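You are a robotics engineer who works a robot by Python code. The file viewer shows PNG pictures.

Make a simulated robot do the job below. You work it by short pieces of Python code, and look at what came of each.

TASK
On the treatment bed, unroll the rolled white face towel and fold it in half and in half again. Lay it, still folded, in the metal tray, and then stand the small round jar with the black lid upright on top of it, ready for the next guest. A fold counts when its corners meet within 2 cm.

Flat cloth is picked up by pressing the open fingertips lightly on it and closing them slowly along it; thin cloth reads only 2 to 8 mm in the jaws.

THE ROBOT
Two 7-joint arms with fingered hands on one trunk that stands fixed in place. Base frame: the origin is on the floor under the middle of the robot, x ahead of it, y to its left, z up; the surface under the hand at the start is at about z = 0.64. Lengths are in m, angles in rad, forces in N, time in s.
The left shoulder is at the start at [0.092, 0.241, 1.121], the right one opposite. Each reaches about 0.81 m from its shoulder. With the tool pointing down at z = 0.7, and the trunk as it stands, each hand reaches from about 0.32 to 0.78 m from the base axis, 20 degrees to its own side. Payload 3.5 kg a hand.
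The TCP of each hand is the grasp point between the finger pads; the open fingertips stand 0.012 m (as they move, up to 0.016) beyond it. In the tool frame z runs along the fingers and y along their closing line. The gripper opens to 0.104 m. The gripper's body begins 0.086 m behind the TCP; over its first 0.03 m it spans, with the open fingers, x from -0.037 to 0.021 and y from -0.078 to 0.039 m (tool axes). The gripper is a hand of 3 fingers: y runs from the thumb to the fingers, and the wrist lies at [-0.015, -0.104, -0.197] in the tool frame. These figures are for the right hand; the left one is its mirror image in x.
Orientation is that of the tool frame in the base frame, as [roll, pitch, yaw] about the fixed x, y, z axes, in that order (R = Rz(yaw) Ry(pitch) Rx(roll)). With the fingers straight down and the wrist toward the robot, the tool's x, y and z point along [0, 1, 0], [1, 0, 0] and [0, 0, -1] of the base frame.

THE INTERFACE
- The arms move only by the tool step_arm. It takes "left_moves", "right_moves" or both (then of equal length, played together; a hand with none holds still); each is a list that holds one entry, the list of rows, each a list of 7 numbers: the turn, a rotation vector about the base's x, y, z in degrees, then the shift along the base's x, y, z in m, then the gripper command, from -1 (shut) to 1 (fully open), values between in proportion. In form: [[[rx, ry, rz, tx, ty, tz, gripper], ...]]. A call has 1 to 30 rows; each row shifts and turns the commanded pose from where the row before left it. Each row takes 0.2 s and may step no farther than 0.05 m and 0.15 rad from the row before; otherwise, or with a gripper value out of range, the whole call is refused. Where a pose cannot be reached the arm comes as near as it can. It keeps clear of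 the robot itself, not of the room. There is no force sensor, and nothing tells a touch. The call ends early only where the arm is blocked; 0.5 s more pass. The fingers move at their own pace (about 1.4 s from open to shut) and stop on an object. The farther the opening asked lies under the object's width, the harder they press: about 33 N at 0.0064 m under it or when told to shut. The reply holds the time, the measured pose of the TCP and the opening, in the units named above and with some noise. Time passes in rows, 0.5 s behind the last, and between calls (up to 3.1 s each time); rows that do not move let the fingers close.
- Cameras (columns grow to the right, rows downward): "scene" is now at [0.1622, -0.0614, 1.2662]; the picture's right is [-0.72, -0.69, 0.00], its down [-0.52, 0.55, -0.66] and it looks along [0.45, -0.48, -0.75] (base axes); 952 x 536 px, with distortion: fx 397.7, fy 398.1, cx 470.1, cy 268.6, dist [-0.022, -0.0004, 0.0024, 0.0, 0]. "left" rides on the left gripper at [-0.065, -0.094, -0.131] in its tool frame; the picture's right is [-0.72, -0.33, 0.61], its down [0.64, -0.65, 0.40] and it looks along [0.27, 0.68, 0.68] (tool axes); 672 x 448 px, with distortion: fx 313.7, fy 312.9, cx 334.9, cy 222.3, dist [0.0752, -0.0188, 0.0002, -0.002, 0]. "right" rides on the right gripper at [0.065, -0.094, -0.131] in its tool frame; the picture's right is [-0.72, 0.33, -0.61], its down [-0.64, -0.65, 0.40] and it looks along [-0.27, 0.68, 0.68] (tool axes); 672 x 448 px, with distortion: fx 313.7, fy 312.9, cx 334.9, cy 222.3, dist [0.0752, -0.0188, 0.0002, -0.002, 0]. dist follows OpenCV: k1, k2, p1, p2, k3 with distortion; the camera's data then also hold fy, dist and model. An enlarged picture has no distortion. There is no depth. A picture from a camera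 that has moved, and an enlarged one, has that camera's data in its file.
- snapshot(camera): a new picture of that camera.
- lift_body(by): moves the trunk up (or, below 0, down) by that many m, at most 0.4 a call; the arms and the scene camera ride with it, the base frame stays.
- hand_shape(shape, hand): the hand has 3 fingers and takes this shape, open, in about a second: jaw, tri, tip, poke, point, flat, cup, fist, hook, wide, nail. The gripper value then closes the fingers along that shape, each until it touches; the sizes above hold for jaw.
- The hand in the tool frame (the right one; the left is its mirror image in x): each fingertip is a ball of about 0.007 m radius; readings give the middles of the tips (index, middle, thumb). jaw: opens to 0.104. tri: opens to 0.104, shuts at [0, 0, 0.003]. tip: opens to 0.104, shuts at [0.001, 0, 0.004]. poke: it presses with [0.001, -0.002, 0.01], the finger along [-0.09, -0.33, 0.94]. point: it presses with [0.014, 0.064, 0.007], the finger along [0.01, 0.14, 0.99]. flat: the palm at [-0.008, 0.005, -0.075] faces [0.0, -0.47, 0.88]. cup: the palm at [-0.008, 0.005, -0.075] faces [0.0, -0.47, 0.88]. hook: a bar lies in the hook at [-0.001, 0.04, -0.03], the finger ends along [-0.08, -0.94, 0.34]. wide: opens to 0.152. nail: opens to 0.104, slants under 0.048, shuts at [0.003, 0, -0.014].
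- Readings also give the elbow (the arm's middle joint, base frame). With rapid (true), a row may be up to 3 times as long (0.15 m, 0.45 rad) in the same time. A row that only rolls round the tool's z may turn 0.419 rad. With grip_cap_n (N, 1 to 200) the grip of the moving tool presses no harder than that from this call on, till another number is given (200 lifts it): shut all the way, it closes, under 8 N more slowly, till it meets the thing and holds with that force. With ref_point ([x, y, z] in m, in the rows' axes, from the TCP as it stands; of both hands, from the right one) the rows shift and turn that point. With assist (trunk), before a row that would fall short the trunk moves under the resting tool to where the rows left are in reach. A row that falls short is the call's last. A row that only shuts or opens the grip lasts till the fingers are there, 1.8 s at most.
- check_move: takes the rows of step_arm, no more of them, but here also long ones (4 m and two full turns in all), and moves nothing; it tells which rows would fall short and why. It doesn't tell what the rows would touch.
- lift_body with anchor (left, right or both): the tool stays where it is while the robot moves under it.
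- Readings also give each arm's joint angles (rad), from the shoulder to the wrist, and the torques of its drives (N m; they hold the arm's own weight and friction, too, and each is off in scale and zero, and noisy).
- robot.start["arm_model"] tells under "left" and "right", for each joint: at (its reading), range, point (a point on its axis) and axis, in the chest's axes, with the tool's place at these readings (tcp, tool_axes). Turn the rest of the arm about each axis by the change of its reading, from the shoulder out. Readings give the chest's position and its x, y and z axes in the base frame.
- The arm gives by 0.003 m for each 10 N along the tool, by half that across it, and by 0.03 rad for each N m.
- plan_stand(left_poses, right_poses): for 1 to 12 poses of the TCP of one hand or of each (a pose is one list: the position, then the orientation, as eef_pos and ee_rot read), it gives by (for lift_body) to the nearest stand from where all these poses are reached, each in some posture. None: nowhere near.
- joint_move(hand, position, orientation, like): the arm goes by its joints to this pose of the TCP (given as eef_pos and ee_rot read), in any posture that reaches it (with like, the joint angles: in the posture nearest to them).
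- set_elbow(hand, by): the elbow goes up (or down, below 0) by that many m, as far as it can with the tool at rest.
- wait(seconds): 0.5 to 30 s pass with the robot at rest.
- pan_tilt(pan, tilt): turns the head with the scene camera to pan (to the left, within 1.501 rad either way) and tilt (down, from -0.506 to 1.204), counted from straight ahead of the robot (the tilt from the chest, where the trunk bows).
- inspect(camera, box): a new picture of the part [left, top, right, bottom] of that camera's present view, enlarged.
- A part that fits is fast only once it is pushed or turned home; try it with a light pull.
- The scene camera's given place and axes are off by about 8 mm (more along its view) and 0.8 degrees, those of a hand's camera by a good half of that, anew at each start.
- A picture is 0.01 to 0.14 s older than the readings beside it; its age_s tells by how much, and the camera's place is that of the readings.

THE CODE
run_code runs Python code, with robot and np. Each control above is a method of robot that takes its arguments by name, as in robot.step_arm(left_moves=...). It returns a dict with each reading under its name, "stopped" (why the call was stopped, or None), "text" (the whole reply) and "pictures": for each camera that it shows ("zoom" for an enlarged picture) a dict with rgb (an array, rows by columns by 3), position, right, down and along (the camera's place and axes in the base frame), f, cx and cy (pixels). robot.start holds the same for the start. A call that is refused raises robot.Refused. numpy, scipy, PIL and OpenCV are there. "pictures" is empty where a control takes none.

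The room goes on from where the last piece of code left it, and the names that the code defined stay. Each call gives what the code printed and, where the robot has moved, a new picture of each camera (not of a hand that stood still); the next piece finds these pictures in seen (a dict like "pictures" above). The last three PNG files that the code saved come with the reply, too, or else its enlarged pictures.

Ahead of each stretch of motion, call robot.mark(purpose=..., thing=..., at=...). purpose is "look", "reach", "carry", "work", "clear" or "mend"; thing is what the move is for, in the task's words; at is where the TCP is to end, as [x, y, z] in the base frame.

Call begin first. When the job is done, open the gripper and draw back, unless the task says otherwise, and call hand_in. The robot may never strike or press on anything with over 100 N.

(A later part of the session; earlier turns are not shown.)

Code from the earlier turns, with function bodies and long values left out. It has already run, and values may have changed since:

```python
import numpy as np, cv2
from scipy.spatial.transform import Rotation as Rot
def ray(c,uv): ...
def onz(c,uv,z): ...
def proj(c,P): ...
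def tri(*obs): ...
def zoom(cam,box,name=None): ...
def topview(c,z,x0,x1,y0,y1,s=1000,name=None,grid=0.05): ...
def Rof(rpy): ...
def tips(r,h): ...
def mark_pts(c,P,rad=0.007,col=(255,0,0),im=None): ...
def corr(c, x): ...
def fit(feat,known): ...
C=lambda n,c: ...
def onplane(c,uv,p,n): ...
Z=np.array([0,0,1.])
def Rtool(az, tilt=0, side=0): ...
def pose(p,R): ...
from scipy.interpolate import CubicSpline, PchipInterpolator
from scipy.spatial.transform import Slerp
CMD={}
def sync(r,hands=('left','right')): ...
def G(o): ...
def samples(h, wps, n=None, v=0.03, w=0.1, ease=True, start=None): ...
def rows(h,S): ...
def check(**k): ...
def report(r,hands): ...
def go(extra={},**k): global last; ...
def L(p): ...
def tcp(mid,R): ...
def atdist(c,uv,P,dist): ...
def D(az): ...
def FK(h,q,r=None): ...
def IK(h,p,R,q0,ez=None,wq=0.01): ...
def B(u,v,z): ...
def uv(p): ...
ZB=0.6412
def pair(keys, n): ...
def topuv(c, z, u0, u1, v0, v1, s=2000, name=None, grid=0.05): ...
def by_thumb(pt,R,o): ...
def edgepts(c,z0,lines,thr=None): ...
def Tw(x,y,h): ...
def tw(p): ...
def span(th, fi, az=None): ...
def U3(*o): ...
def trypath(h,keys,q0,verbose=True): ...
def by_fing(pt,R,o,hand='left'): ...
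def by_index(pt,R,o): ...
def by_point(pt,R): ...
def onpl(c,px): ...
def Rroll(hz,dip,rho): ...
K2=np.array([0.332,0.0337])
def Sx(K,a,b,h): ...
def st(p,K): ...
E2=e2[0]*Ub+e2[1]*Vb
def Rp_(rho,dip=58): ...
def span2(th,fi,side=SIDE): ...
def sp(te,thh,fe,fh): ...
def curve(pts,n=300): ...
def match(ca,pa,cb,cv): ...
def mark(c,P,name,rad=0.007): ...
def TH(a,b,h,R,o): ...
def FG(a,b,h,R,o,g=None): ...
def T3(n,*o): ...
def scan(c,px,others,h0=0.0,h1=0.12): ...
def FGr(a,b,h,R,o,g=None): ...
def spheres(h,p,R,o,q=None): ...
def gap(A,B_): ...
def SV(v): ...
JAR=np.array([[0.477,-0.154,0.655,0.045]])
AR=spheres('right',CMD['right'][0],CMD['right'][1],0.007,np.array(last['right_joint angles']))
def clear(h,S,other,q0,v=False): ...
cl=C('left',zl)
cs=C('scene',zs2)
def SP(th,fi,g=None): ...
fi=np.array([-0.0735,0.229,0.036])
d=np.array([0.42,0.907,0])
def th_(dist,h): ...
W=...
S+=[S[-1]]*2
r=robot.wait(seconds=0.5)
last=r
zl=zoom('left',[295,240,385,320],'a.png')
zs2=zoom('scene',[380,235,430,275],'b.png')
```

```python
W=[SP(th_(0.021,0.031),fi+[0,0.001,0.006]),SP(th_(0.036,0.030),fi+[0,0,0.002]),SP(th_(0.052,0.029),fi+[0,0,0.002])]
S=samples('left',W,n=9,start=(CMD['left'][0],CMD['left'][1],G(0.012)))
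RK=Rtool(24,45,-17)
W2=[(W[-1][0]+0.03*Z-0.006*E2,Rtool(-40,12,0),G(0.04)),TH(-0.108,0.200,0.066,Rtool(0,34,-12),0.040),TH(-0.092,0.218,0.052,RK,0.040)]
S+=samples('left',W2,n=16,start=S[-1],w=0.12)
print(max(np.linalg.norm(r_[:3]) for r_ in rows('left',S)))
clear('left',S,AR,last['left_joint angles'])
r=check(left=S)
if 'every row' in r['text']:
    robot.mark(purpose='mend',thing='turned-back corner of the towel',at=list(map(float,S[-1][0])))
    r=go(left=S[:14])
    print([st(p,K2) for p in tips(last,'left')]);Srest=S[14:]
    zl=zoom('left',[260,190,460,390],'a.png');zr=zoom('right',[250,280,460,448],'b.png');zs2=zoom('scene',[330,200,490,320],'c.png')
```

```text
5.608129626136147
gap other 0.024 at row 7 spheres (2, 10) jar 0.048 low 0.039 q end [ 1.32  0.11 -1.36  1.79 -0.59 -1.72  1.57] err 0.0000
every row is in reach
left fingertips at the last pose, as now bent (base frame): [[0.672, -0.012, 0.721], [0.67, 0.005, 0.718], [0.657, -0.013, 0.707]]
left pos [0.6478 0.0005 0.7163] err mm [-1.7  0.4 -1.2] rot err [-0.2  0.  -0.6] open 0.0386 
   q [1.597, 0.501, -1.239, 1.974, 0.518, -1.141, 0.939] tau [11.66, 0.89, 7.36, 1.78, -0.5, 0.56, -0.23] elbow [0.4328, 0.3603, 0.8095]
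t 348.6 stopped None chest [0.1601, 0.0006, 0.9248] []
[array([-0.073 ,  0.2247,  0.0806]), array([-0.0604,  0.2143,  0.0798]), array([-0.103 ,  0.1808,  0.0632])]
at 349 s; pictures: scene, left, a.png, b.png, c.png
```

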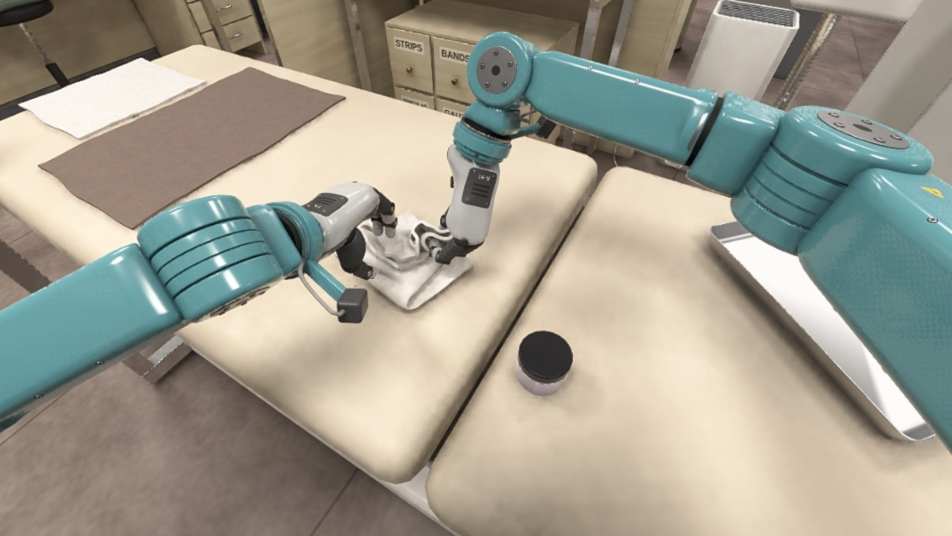

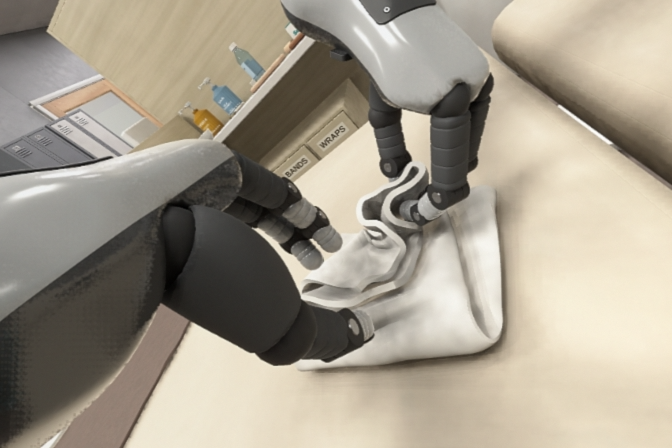

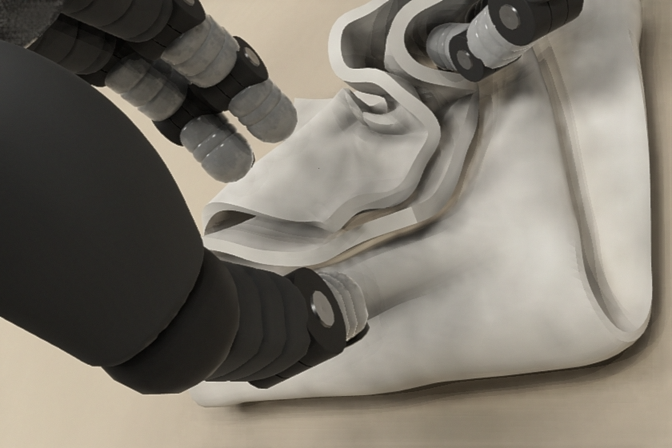

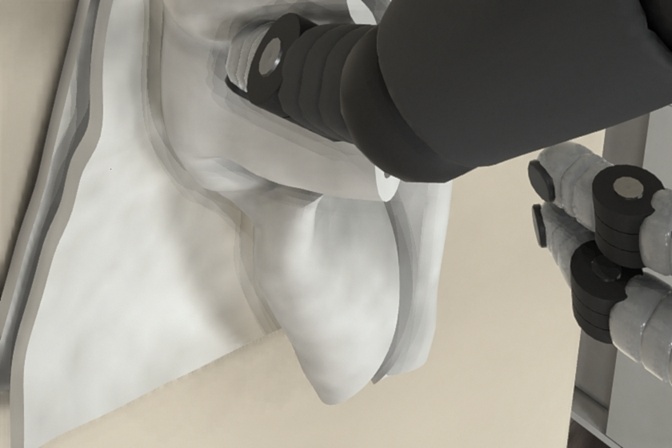

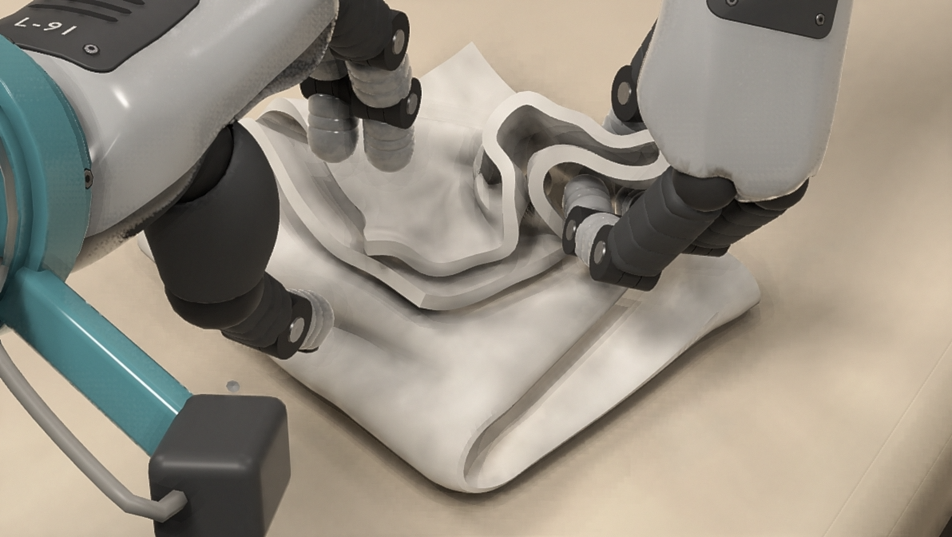

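```python
zl2=zoom('left',[300,240,410,330],'a.png');zs3=zoom('scene',[365,215,435,265],'b.png')
```

```text
at 349 s; pictures: a.png, b.png
```

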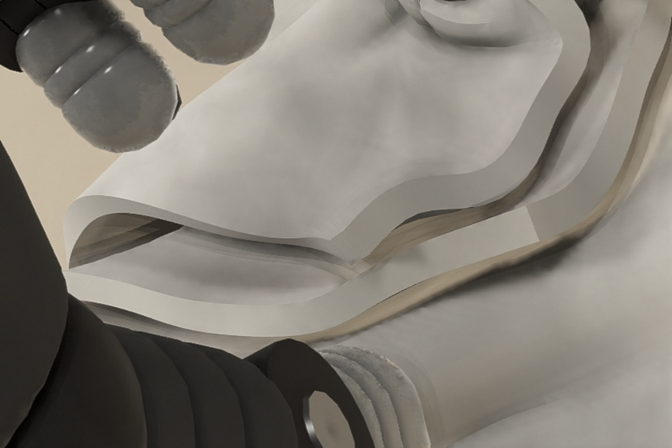

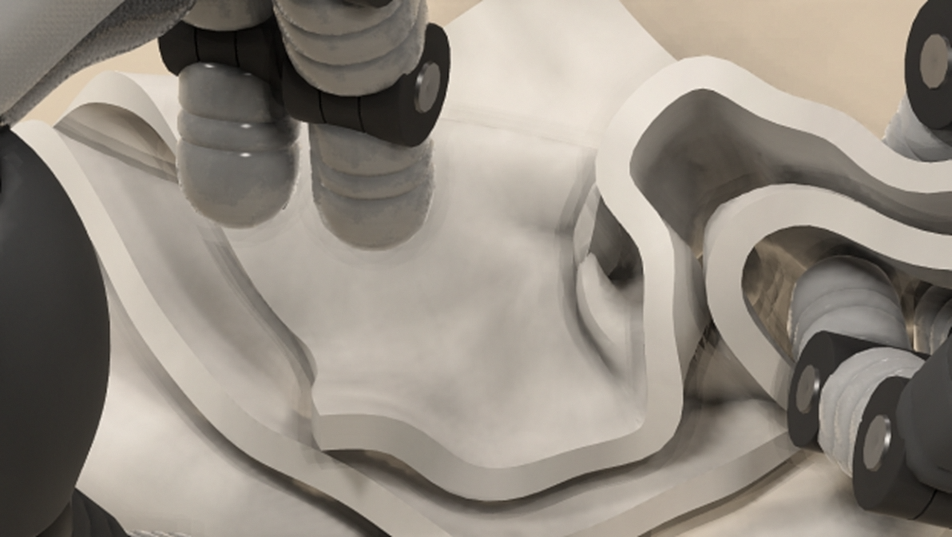

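```python
cl=C('left',zl2);cs=C('scene',zs3);cS=C('scene',zs2);cL=C('left',zl)
T3('K2',(cl,(532,224)),(cS,(423,300)))
T3('K4',(cl,(340,250)),(cs,(318,432)))
T3('crest',(cl,(570,50)),(cs,(660,440)))
side2=curve([(423,300),(400,283),(375,267),(345,252),(318,232),(295,195),(275,155),(255,128)])
for px in [(470,243),(400,268),(340,303),(290,318),(220,318),(150,300),(80,285)]:
    P,er=scan(cl,px,[(cS,side2)],0.018,0.06);print('s2',px,st(P,K2),er,proj(cS,P)[0].round())
far4=curve([(318,432),(380,432),(440,460),(490,485),(560,470),(640,445)])
for px in [(380,215),(430,193),(490,185),(530,140)]:
    P,er=scan(cl,px,[(cs,far4)],0.018,0.06);print('f4',px,st(P,K2),er)
for n,px,h in [('closed',(478,470),0.012),('Ulow',(755,292),0.008),('K3',(472,45),0.0145),('cr2',(400,440),0.008),('cr2',(300,375),0.008)]: print(n,st(onz(cS,px,ZB+h),K2))
for px in [(400,370),(500,357),(300,392),(240,400)]: print('cr2',st(onz(cL,px,ZB+0.006),K2))
```

```text
K2 [-0.0836  0.2214  0.0277] [0.0004, 0.0004]
K4 [-0.0616  0.2135  0.0367] [0.0021, 0.0021]
crest [-0.0747  0.2548  0.0215] [0.0012, 0.0012]
s2 (470, 243) [-0.0736  0.2186  0.028 ] 0.0001 [398. 282.]
s2 (400, 268) [-0.0621  0.2149  0.028 ] 0.0001 [369. 264.]
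s2 (340, 303) [-0.0472  0.2118  0.0235] 0.0001 [340. 249.]
s2 (290, 318) [-0.0362  0.2098  0.0225] 0.0 [319. 233.]
s2 (220, 318) [-0.0131  0.2119  0.018 ] 0.0002 [296. 197.]
s2 (150, 300) [0.0077 0.2147 0.0185] 0.0001 [276. 156.]
s2 (80, 285) [0.0104 0.2105 0.031 ] 0.0008 [253. 128.]
f4 (380, 215) [-0.0685  0.2158  0.04  ] 0.0001
f4 (430, 193) [-0.0677  0.2239  0.0325] 0.0001
f4 (490, 185) [-0.0687  0.2307  0.0235] 0.0001
f4 (530, 140) [-0.0765  0.2357  0.0265] 0.0001
closed [-0.1374  0.2083  0.012 ]
Ulow [-0.124   0.3146  0.008 ]
K3 [0.0241 0.2968 0.0145]
cr2 [-0.112  0.196  0.008]
cr2 [-0.0728  0.1827  0.008 ]
cr2 [-0.0751  0.1843  0.006 ]
cr2 [-0.106   0.1919  0.006 ]
cr2 [-0.0385  0.1722  0.006 ]
cr2 [-0.0115  0.1652  0.006 ]
at 349 s; pictures: none, as the robot has not moved
```

```python
for px in [(318,432),(380,432),(490,485),(640,445),(660,300),(610,260)]: print(px,st(onz(cs,px,ZB+0.034),K2))
fi=np.array([-0.056,0.243,0.0375]);d=np.array([0.72,0.69,0])
W=[SP(th_(0.056,0.045),fi+[0,0,0.018]),SP(th_(0.056,0.0275),fi)]
S=samples('left',W,n=8)
S2=samples('left',[SP(th_(0.041,0.0265),fi)],n=4,start=S[-1])
print(max(np.linalg.norm(r_[:3]) for r_ in rows('left',S+S2)))
clear('left',S+S2,AR,last['left_joint angles'])
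robot.mark(purpose='mend',thing='turned-back corner of the towel',at=list(map(float,S2[-1][0])))
r=go(left=S)
print([st(p,K2) for p in tips(last,'left')])
zl=zoom('left',[280,215,420,355],'a.png');zs2=zoom('scene',[350,210,450,290],'c.png')
```

```text
(318, 432) [-0.0612  0.2154  0.034 ]
(380, 432) [-0.0657  0.2218  0.034 ]
(490, 485) [-0.0816  0.2288  0.034 ]
(640, 445) [-0.0864  0.2475  0.034 ]
(660, 300) [-0.0655  0.2624  0.034 ]
(610, 260) [-0.0554  0.2607  0.034 ]
2.136770006264303
gap other 0.026 at row 6 spheres (0, 10) jar 0.114 low 0.105 q end [ 1.6   0.34 -1.3   1.76  0.45 -1.2   0.99] err 0.0000
left pos [ 0.6642 -0.0184  0.6757] err mm [-2.7  0.5 -1.8] rot err [-0.2  0.  -0.4] open 0.0425 
   q [1.623, 0.332, -1.297, 1.74, 0.557, -1.243, 0.951] tau [12.75, -0.57, 7.15, 1.82, -0.31, 0.39, -0.31] elbow [0.449, 0.3106, 0.8091]
t 350.7 stopped None chest [0.16, -0.0009, 0.9262] []
[array([-0.0613,  0.2489,  0.0352]), array([-0.0491,  0.2364,  0.0356]), array([-0.0976,  0.2037,  0.0262])]
at 351 s; pictures: scene, left, a.png, c.png
```

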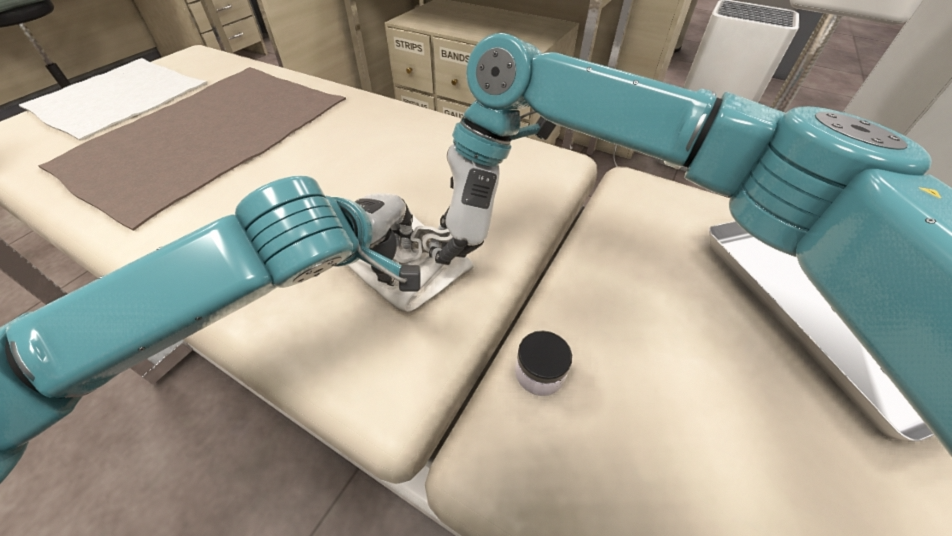

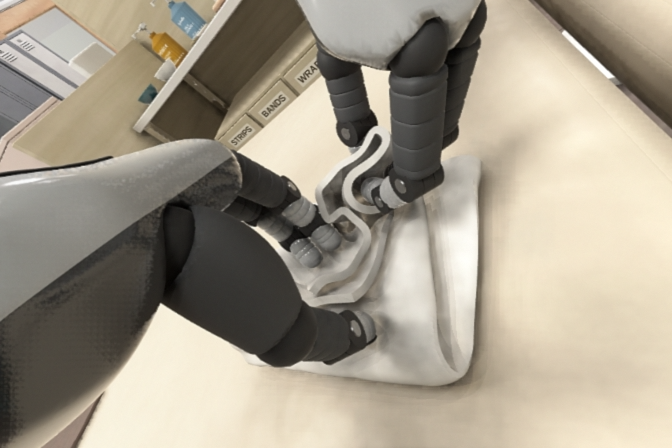

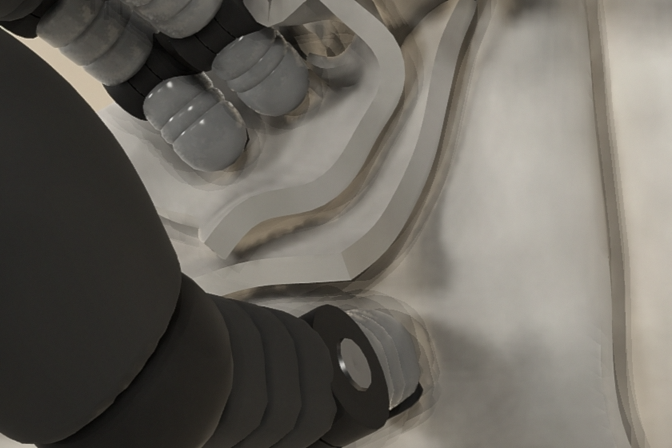

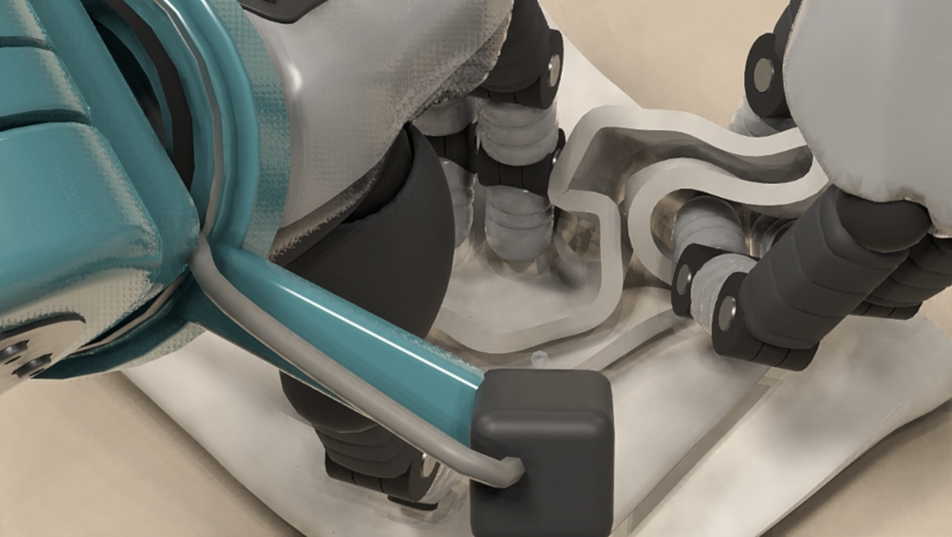

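```python
r=go(left=S2)
print([st(p,K2) for p in tips(last,'left')])
zl=zoom('left',[280,215,420,355],'a.png');zs2=zoom('scene',[350,210,450,290],'c.png')
```

```text
left pos [ 0.6708 -0.0205  0.675 ] err mm [-2.8  1.3 -1.9] rot err [ 0.1 -0.1 -0.3] open 0.0249 
   q [1.59, 0.346, -1.304, 1.765, 0.445, -1.194, 0.99] tau [12.09, 0.3, 6.96, 2.2, -0.51, 0.56, -0.23] elbow [0.4471, 0.3127, 0.8005]
t 352.1 stopped None chest [0.1601, -0.0009, 0.9262] []
[array([-0.0649,  0.2431,  0.0346]), array([-0.0513,  0.2338,  0.0363]), array([-0.0816,  0.2198,  0.0294])]
at 352 s; pictures: scene, left, a.png, c.png
```

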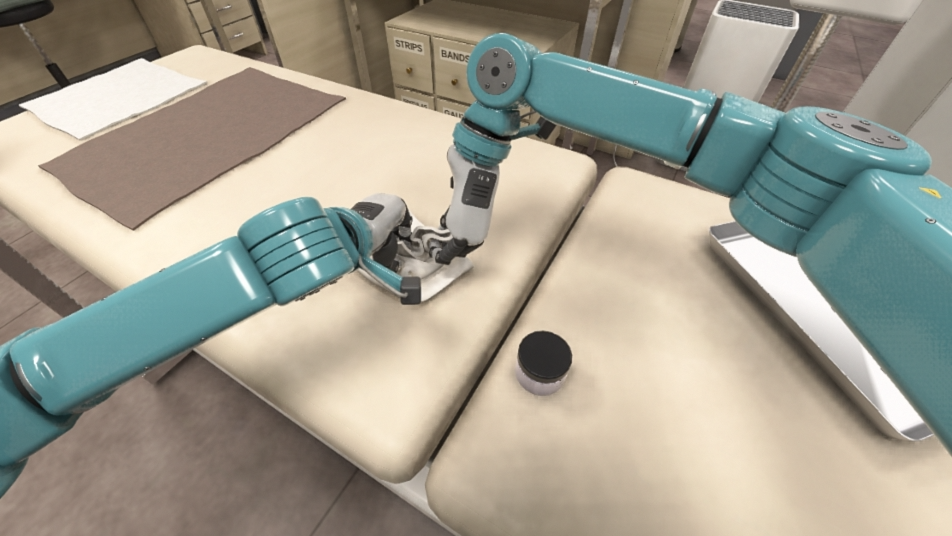

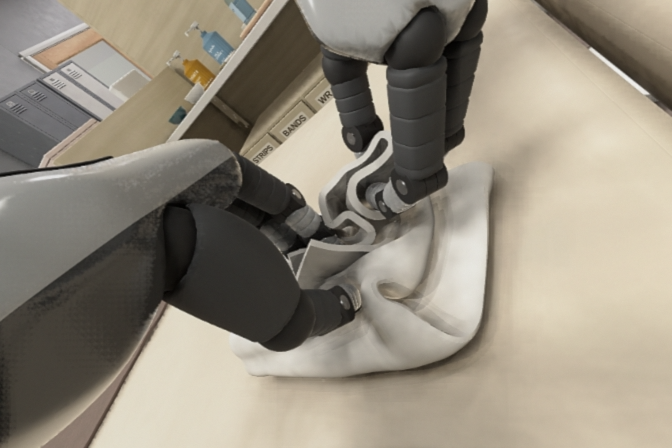

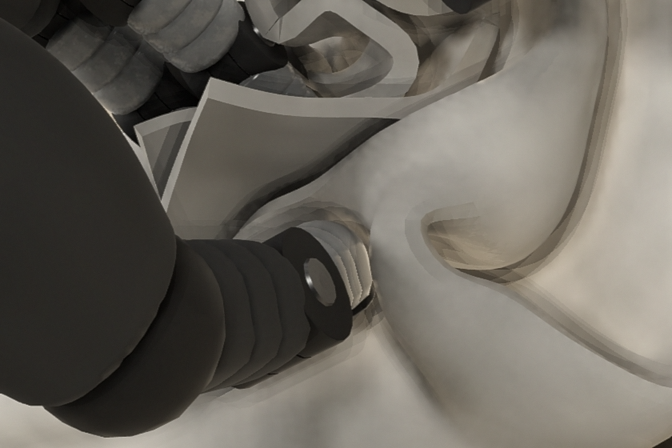

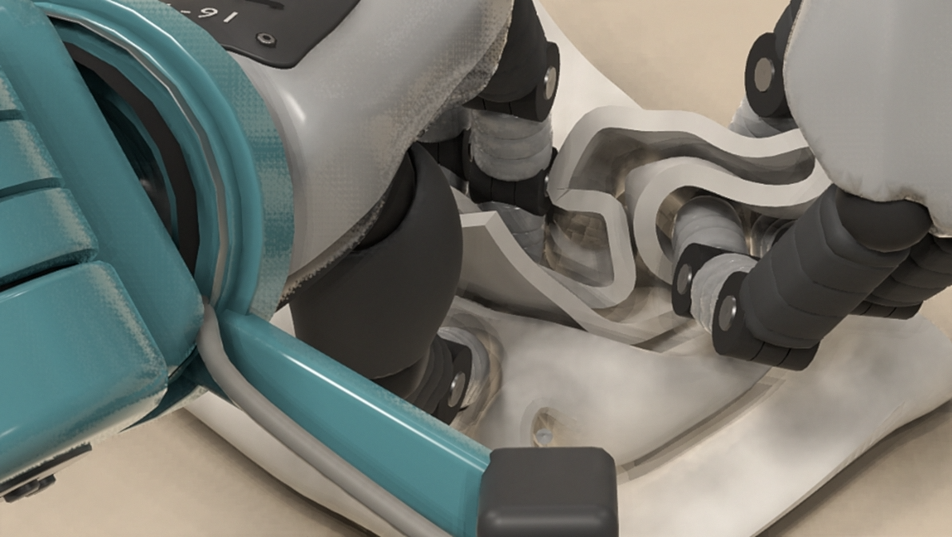

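```python
fi=np.array([-0.057,0.241,0.0375])
W=[SP(th_(0.040,0.040),fi+[0,0,0.001]),SP(th_(0.034,0.047),fi+[0,0,0.006])]
S=samples('left',W,n=6)
print(max(np.linalg.norm(r_[:3]) for r_ in rows('left',S)))
clear('left',S,AR,last['left_joint angles'])
r=go(left=S)
print([st(p,K2) for p in tips(last,'left')])
zl=zoom('left',[280,215,420,355],'a.png');zs2=zoom('scene',[350,210,450,290],'c.png')
```

```text
4.260827499559983
gap other 0.027 at row 0 spheres (1, 10) jar 0.117 low 0.107 q end [ 1.75  0.17 -1.24  1.41  0.88 -1.39  0.74] err 0.0000
left pos [ 0.6734 -0.021   0.689 ] err mm [-2.7  1.1 -1.2] rot err [ 0.   0.1 -0.4] open 0.0187 
   q [1.763, 0.183, -1.26, 1.431, 0.897, -1.381, 0.749] tau [13.96, 0.13, 6.85, 1.83, -0.28, 0.54, -0.24] elbow [0.4718, 0.2674, 0.844]
t 353.9 stopped None chest [0.1604, -0.0009, 0.9257] []
[array([-0.0658,  0.2416,  0.0446]), array([-0.0515,  0.2325,  0.0428]), array([-0.0753,  0.226 ,  0.0487])]
at 354 s; pictures: scene, left, a.png, c.png
```

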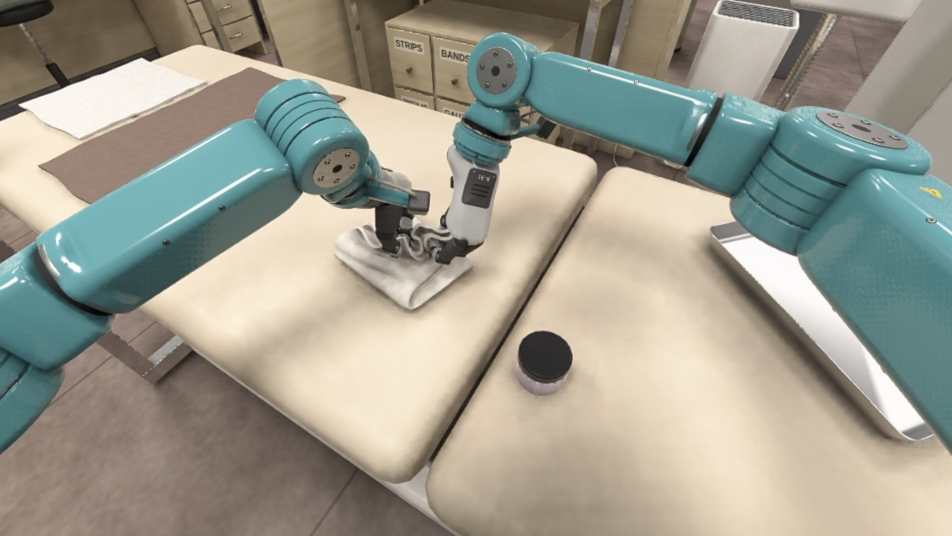

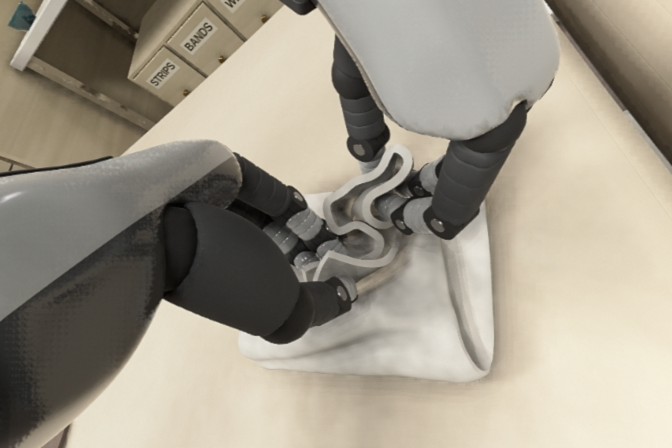

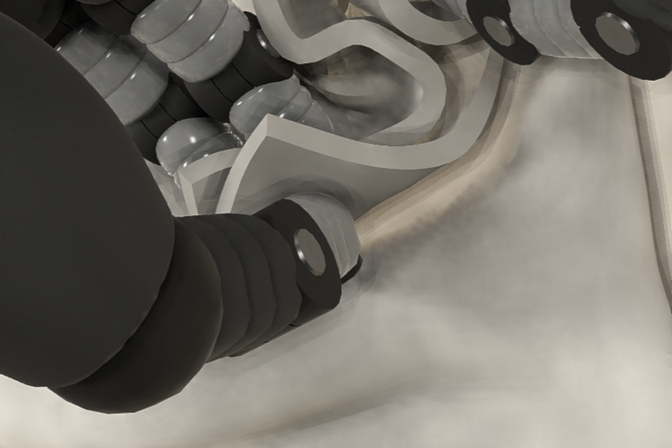

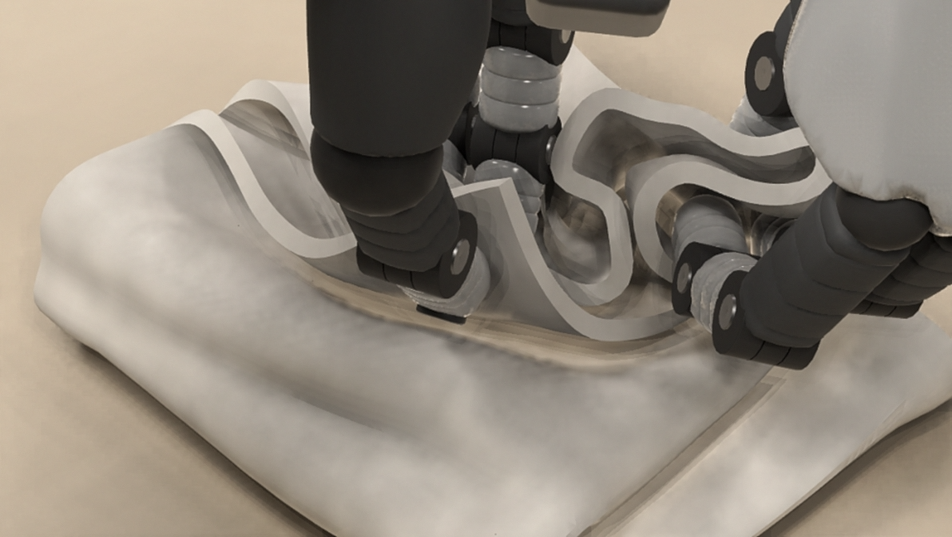

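```python
fi=np.array([-0.057,0.240,0.044])
W=[SP(th_(0.031,0.0425),fi),SP(th_(0.019,0.0405),fi)]
S=samples('left',W,n=5)
S[-1]=(S[-1][0],S[-1][1],-1.0);S+=[S[-1]]*2
print(max(np.linalg.norm(r_[:3]) for r_ in rows('left',S)))
r=go(left=S,extra=dict(grip_cap_n=9))
print([st(p,K2) for p in tips(last,'left')])
zl=zoom('left',[280,215,420,355],'a.png');zs2=zoom('scene',[350,210,450,290],'c.png')
```

```text
3.992287397307665
left pos [ 0.6781 -0.0239  0.6862] err mm [-3.8 -0.1 -1. ] rot err [ 0.1  0.2 -0.4] open 0.0001 
   q [1.658, 0.302, -1.288, 1.677, 0.588, -1.232, 0.923] tau [13.45, -0.2, 7.15, 1.59, -0.31, 0.44, -0.29] elbow [0.4554, 0.3044, 0.8156]
t 355.8 stopped None chest [0.1603, -0.0009, 0.9257] []
[array([-0.0675,  0.2423,  0.0403]), array([-0.0544,  0.2289,  0.041 ]), array([-0.0759,  0.225 ,  0.0385])]
at 358 s; pictures: scene, left, a.png, c.png
```

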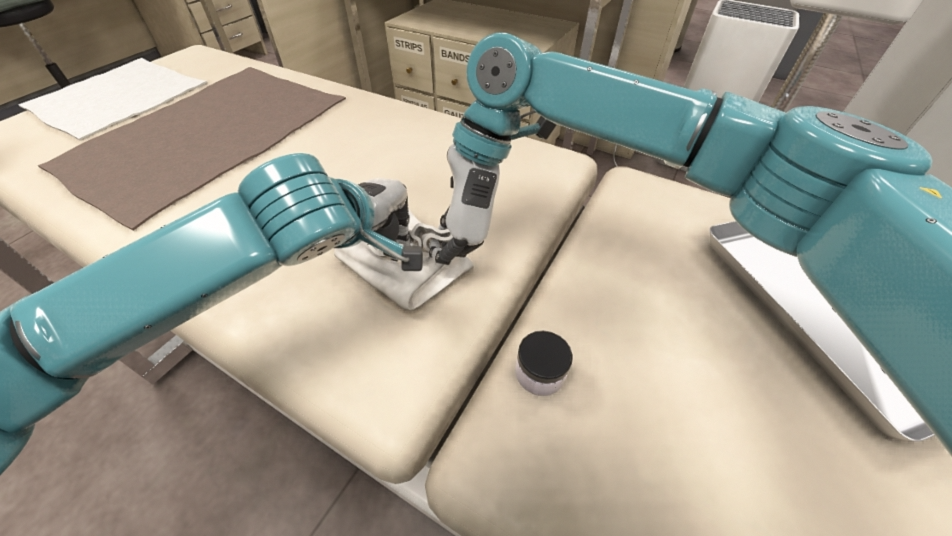

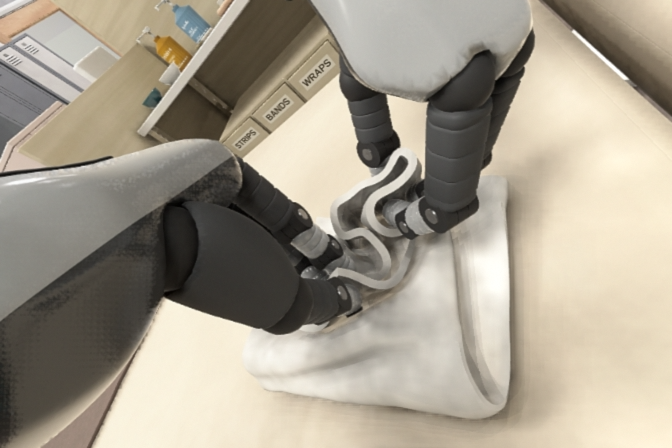

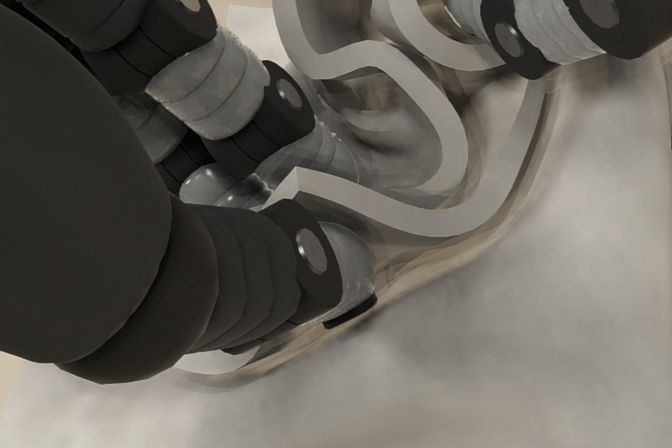

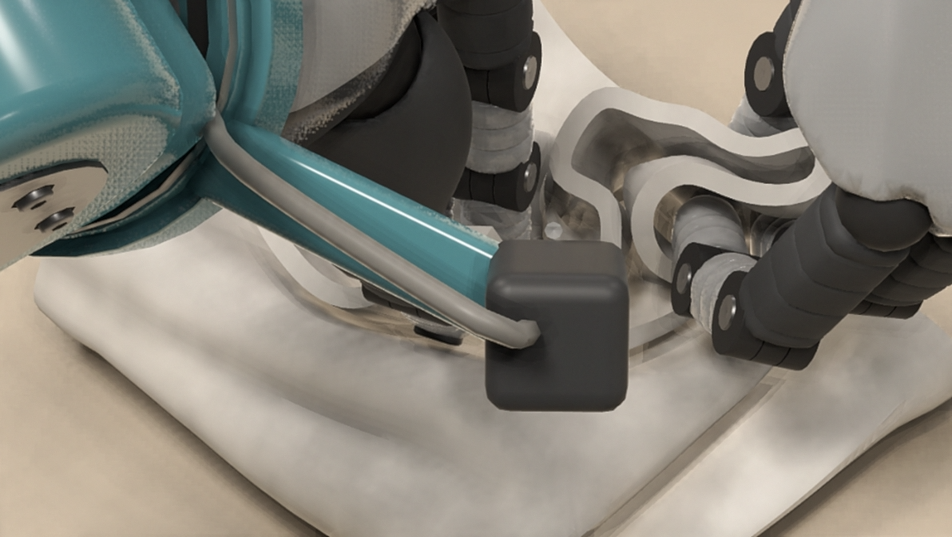

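```python
cS=C('scene',zoom('scene',[320,200,490,320],'c.png'))
UL=np.array([-0.124,0.3146]);f1=np.array([0.9936,-0.113]);f2=np.array([0.113,0.9936])
def Fx(a,b,h): q=UL+a*f1+b*f2;return Sx(K2,q[0],q[1],h)
def ft(p): s=st(p,K2);q=s[:2]-UL;return np.round([q@f1,q@f2,s[2]],4)
def mid(r,h): T=tips(r,h);return (T[2]+(T[0]+T[1])/2)/2
print(ft(mid(last,'left')),ft(mid(last,'right')))
def PP(a,b,h,R,hand): return (tcp(Fx(a,b,h),R)+(np.array([0.0025,-0.0005,0.001]) if hand=='left' else 0),R,-1.0)
WL=[PP(0.085,-0.088,0.068,Rtool(-34,6,2),'left'),PP(0.105,-0.108,0.105,Rtool(-46,3,5),'left'),PP(0.112,-0.125,0.135,Rtool(-56,0,8),'left')]
WR=[PP(0.030,-0.035,0.072,Rtool(150,-16,-28),'right'),PP(0.020,-0.075,0.112,Rtool(130,-7,-30),'right'),PP(0.016,-0.122,0.138,Rtool(116,0,-30),'right')]
def both(WL,WR,n,sl=None,sr=None):
    # same timing for both hands
    out=[]
    for h,W,s0 in (('left',WL,sl),('right',WR,sr)):
        A=[s0 or CMD[h]]+W;t=np.arange(len(A))
        uu=np.linspace(0,1,2001);sp=np.minimum(1,np.minimum(uu,1-uu)/0.2+0.05);c=np.r_[0,np.cumsum((sp[1:]+sp[:-1])/2)];tt=np.clip(np.interp(np.arange(1,n+1)/n,uu,c/c[-1])*t[-1],0,t[-1])
        P=np.array([a[0] for a in A]);Pp=PchipInterpolator(t,P)(tt) if len(A)>2 else P[0]+np.outer(tt,P[1]-P[0])
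        Rr=Slerp(t,Rot.from_matrix([a[1] for a in A]))(tt).as_matrix();gg=np.interp(tt,t,[a[2] for a in A])
        out.append([(Pp[i],Rr[i],float(gg[i])) for i in range(n)])
    return out
def clear2(SL,SR,ql=None,qr=None):
    q=np.array(last['right_joint angles'] if qr is None else qr);A=[]
    for p,R,g in SR:
        q,e,el=IK('right',p,R,q);A.append(spheres('right',p,R,max((g+1)*0.052,0.006),q))
    print('right q',np.round(q,2),'err %.4f'%e,'jar %.3f'%min(gap(a,JAR) for a in A),'low %.3f'%min((a[29:,2]-a[29:,3]).min()-ZB for a in A))
    return clear('left',SL,A,last['left_joint angles'] if ql is None else ql),q
SL,SR=both(WL,WR,16)
ql,qr=clear2(SL,SR)
for (p,_,_),(q,_,_) in list(zip(SL,SR))[::3]:
    print(ft(p),ft(q),'span %.3f'%np.linalg.norm(p-q),'side %.3f'%np.linalg.norm(p-Fx(0.135,-0.128,0.012)),'cr1 %.3f'%np.linalg.norm(q-Fx(0.012,-0.105,0.012)))
r=check(left=SL,right=SR)
```

```text
[ 0.0648 -0.0775  0.0396] [ 0.0403 -0.0219  0.0428]
right q [ 1.99  0.56 -1.37  1.75  1.79 -0.98 -1.07] err 0.0000 jar 0.106 low 0.096
gap other 0.028 at row 0 spheres (0, 10) jar 0.132 low 0.121 q end [ 1.9   0.39 -1.17  1.46  1.27 -1.26 -0.01] err 0.0000
[ 0.0706 -0.0727  0.047 ] [ 0.0381 -0.02    0.046 ] span 0.062 side 0.092 cr1 0.095
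[ 0.0794 -0.08    0.0603] [ 0.0327 -0.0267  0.0614] span 0.071 side 0.088 cr1 0.095
[ 0.0924 -0.0916  0.0818] [ 0.025  -0.0428  0.0855] span 0.083 side 0.089 cr1 0.097
[ 0.1062 -0.1057  0.1081] [ 0.0185 -0.0731  0.1136] span 0.094 side 0.103 cr1 0.107
[ 0.1119 -0.1179  0.1296] [ 0.015  -0.1044  0.1333] span 0.098 side 0.120 cr1 0.121
[ 0.1136 -0.1234  0.1395] [ 0.0143 -0.122   0.141 ] span 0.099 side 0.129 cr1 0.130
every row is in reach
left fingertips at the last pose, as now bent (base frame): [[0.694, 0.035, 0.773], [0.707, 0.044, 0.777], [0.689, 0.052, 0.775]]
right fingertips at the last pose, as now bent (base frame): [[0.603, 0.002, 0.777], [0.616, 0.009, 0.785], [0.615, -0.01, 0.781]]
at 365 s; pictures: scene, c.png
```

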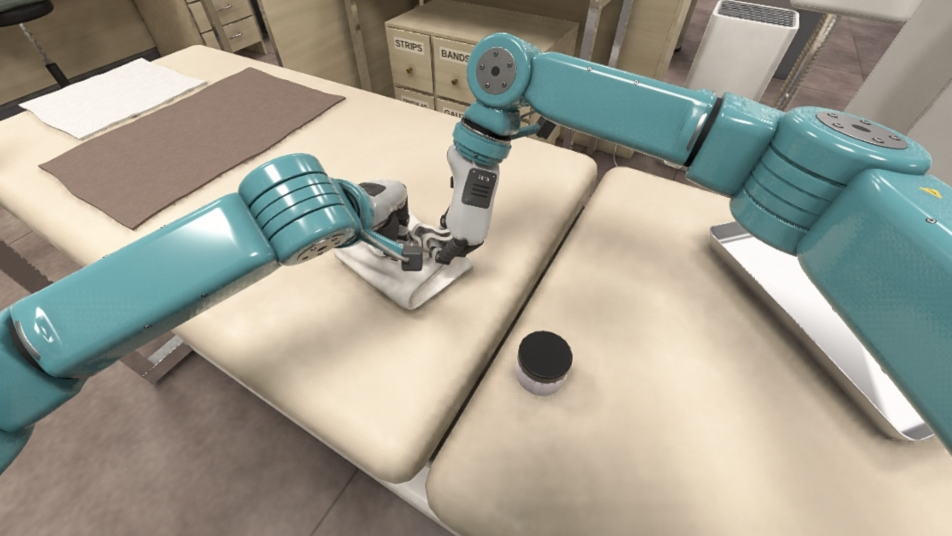

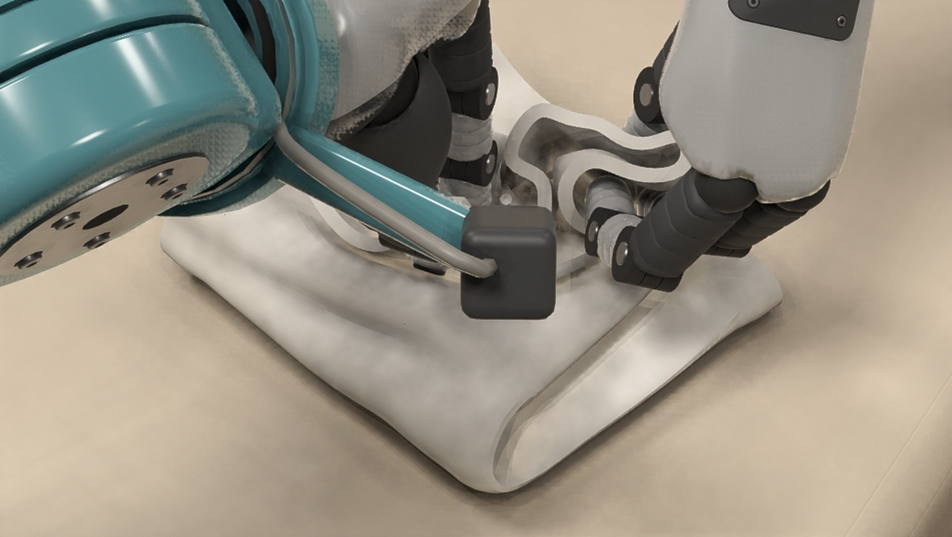

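```python
robot.mark(purpose='work',thing='second fold of the towel',at=list(map(float,SL[-1][0])))
r=go(left=SL,right=SR,extra=dict(grip_cap_n=9))
print(ft(mid(last,'left')),ft(mid(last,'right')))
zl=zoom('left',[260,150,560,448],'a.png');zr=zoom('right',[150,180,450,448],'b.png');zs2=zoom('scene',[280,150,500,340],'c.png')
```

```text
left pos [0.6956 0.0415 0.7799] err mm [-2.4 -0.  -0.8] rot err [-0.1 -0.1 -0.4] open 0.0001 
   q [1.911, 0.405, -1.189, 1.475, 1.278, -1.246, -0.005] tau [13.77, 0.18, 7.41, 0.48, 0.03, 0.7, -0.34] elbow [0.4633, 0.3356, 0.8927]
right pos [ 0.6103 -0.0036  0.7832] err mm [0.4 0.6 1. ] rot err [0.2 0.2 0.3] open 0.0072 
   q [1.99, 0.565, -1.377, 1.742, 1.806, -0.969, -1.091] tau [13.95, -0.87, 6.92, -0.21, 0.34, 0.49, 0.01] elbow [0.4481, -0.3767, 0.9105]
t 368.2 stopped None chest [0.1604, 0.0004, 0.926] []
[ 0.1123 -0.128   0.1348] [ 0.0177 -0.1232  0.1414]
at 368 s; pictures: scene, right, left, a.png, b.png, c.png
```

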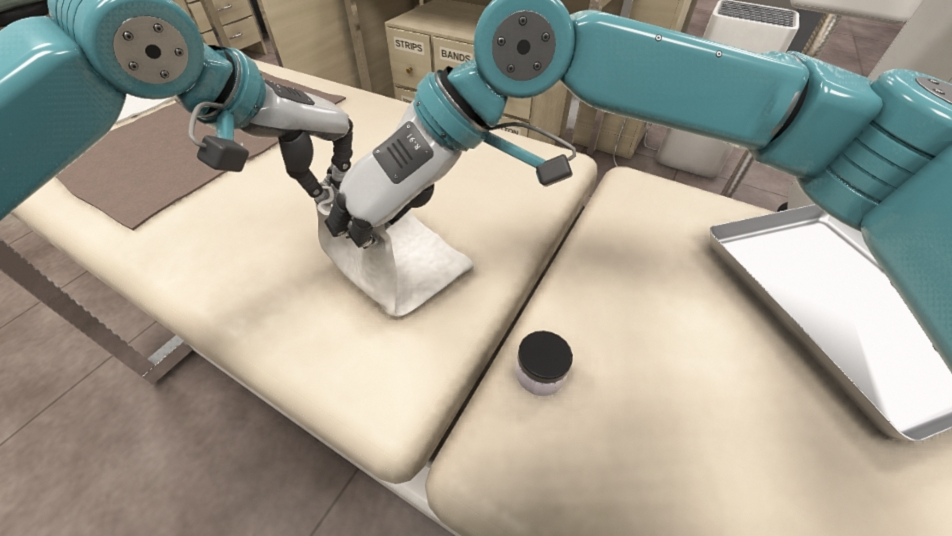

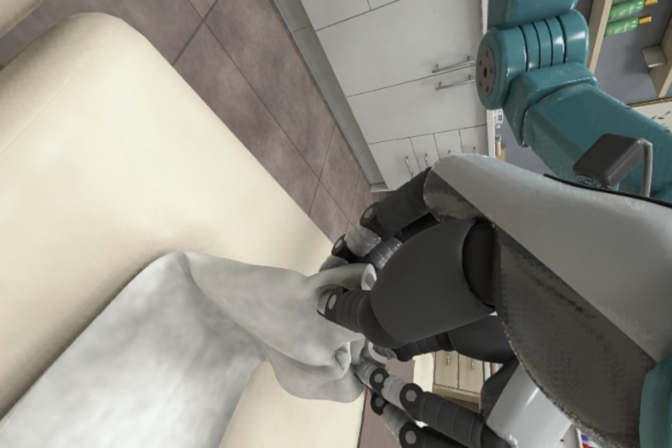

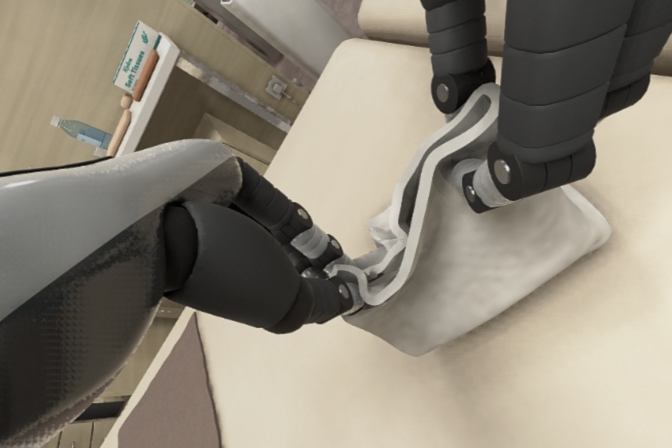

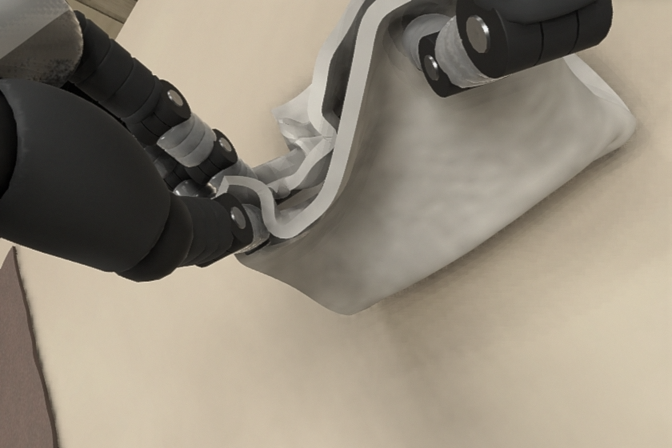

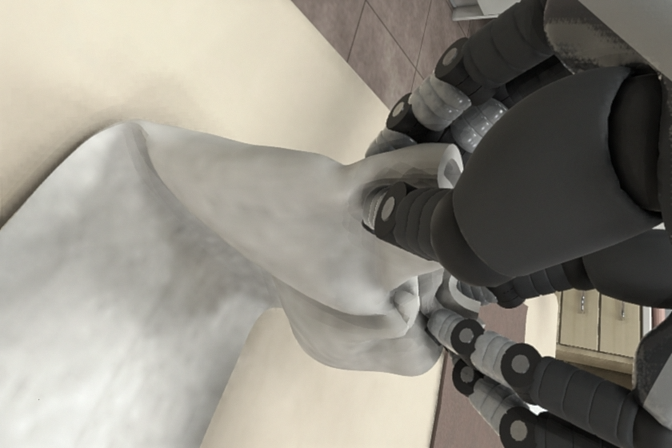

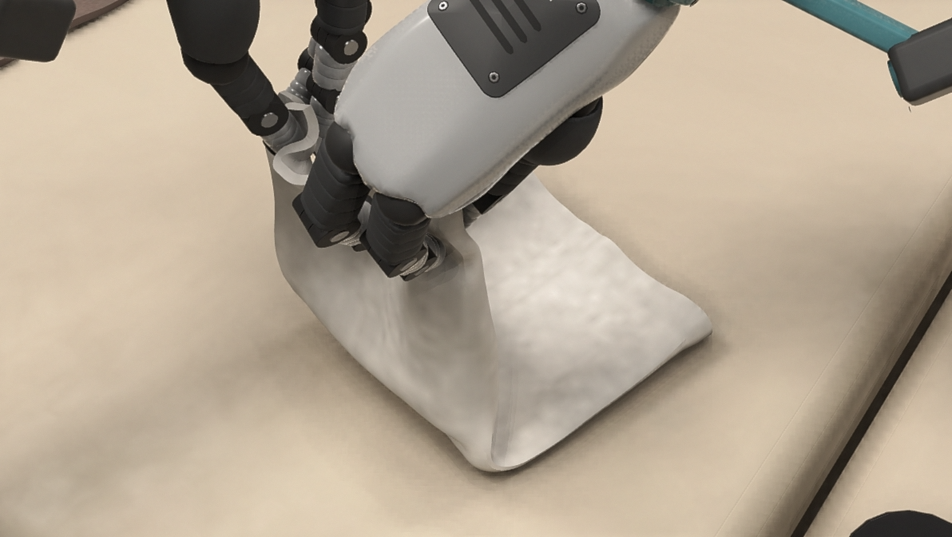

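```python
cS=C('scene',zs2);cL=C('left',zl);cR=C('right',zr)
for n,px,h in [('Ulow',(708,325),0.008),('closed',(495,463),0.012),('open',(283,275),0.03),('mid',(380,380),0.012)]: print(n,ft(onz(cS,px,ZB+h)))
for n,px,h in [('Ulow',(630,128),0.008),('open',(350,312),0.03),('mid',(470,250),0.015)]: print('L',n,ft(onz(cL,px,ZB+h)))
P,er=tri((cS,(495,463)),(cR,(128,125)));print('closed',ft(P),er)
zl2=zoom('left',[310,190,450,330],'a.png');zr2=zoom('right',[290,300,400,410],'b.png');zs3=zoom('scene',[300,160,370,230],'c.png')
```

```text
Ulow [0.0008 0.0005 0.008 ]
closed [-0.0007 -0.1283  0.012 ]
open [ 0.1499 -0.1479  0.03  ]
mid [ 0.0751 -0.142   0.012 ]
L Ulow [ 0.0015 -0.1341  0.008 ]
L open [ 0.1451 -0.1495  0.03  ]
L mid [ 0.0825 -0.1471  0.015 ]
closed [-0.0009 -0.1291  0.0148] [0.0014, 0.0014]
at 368 s; pictures: a.png, b.png, c.png
```

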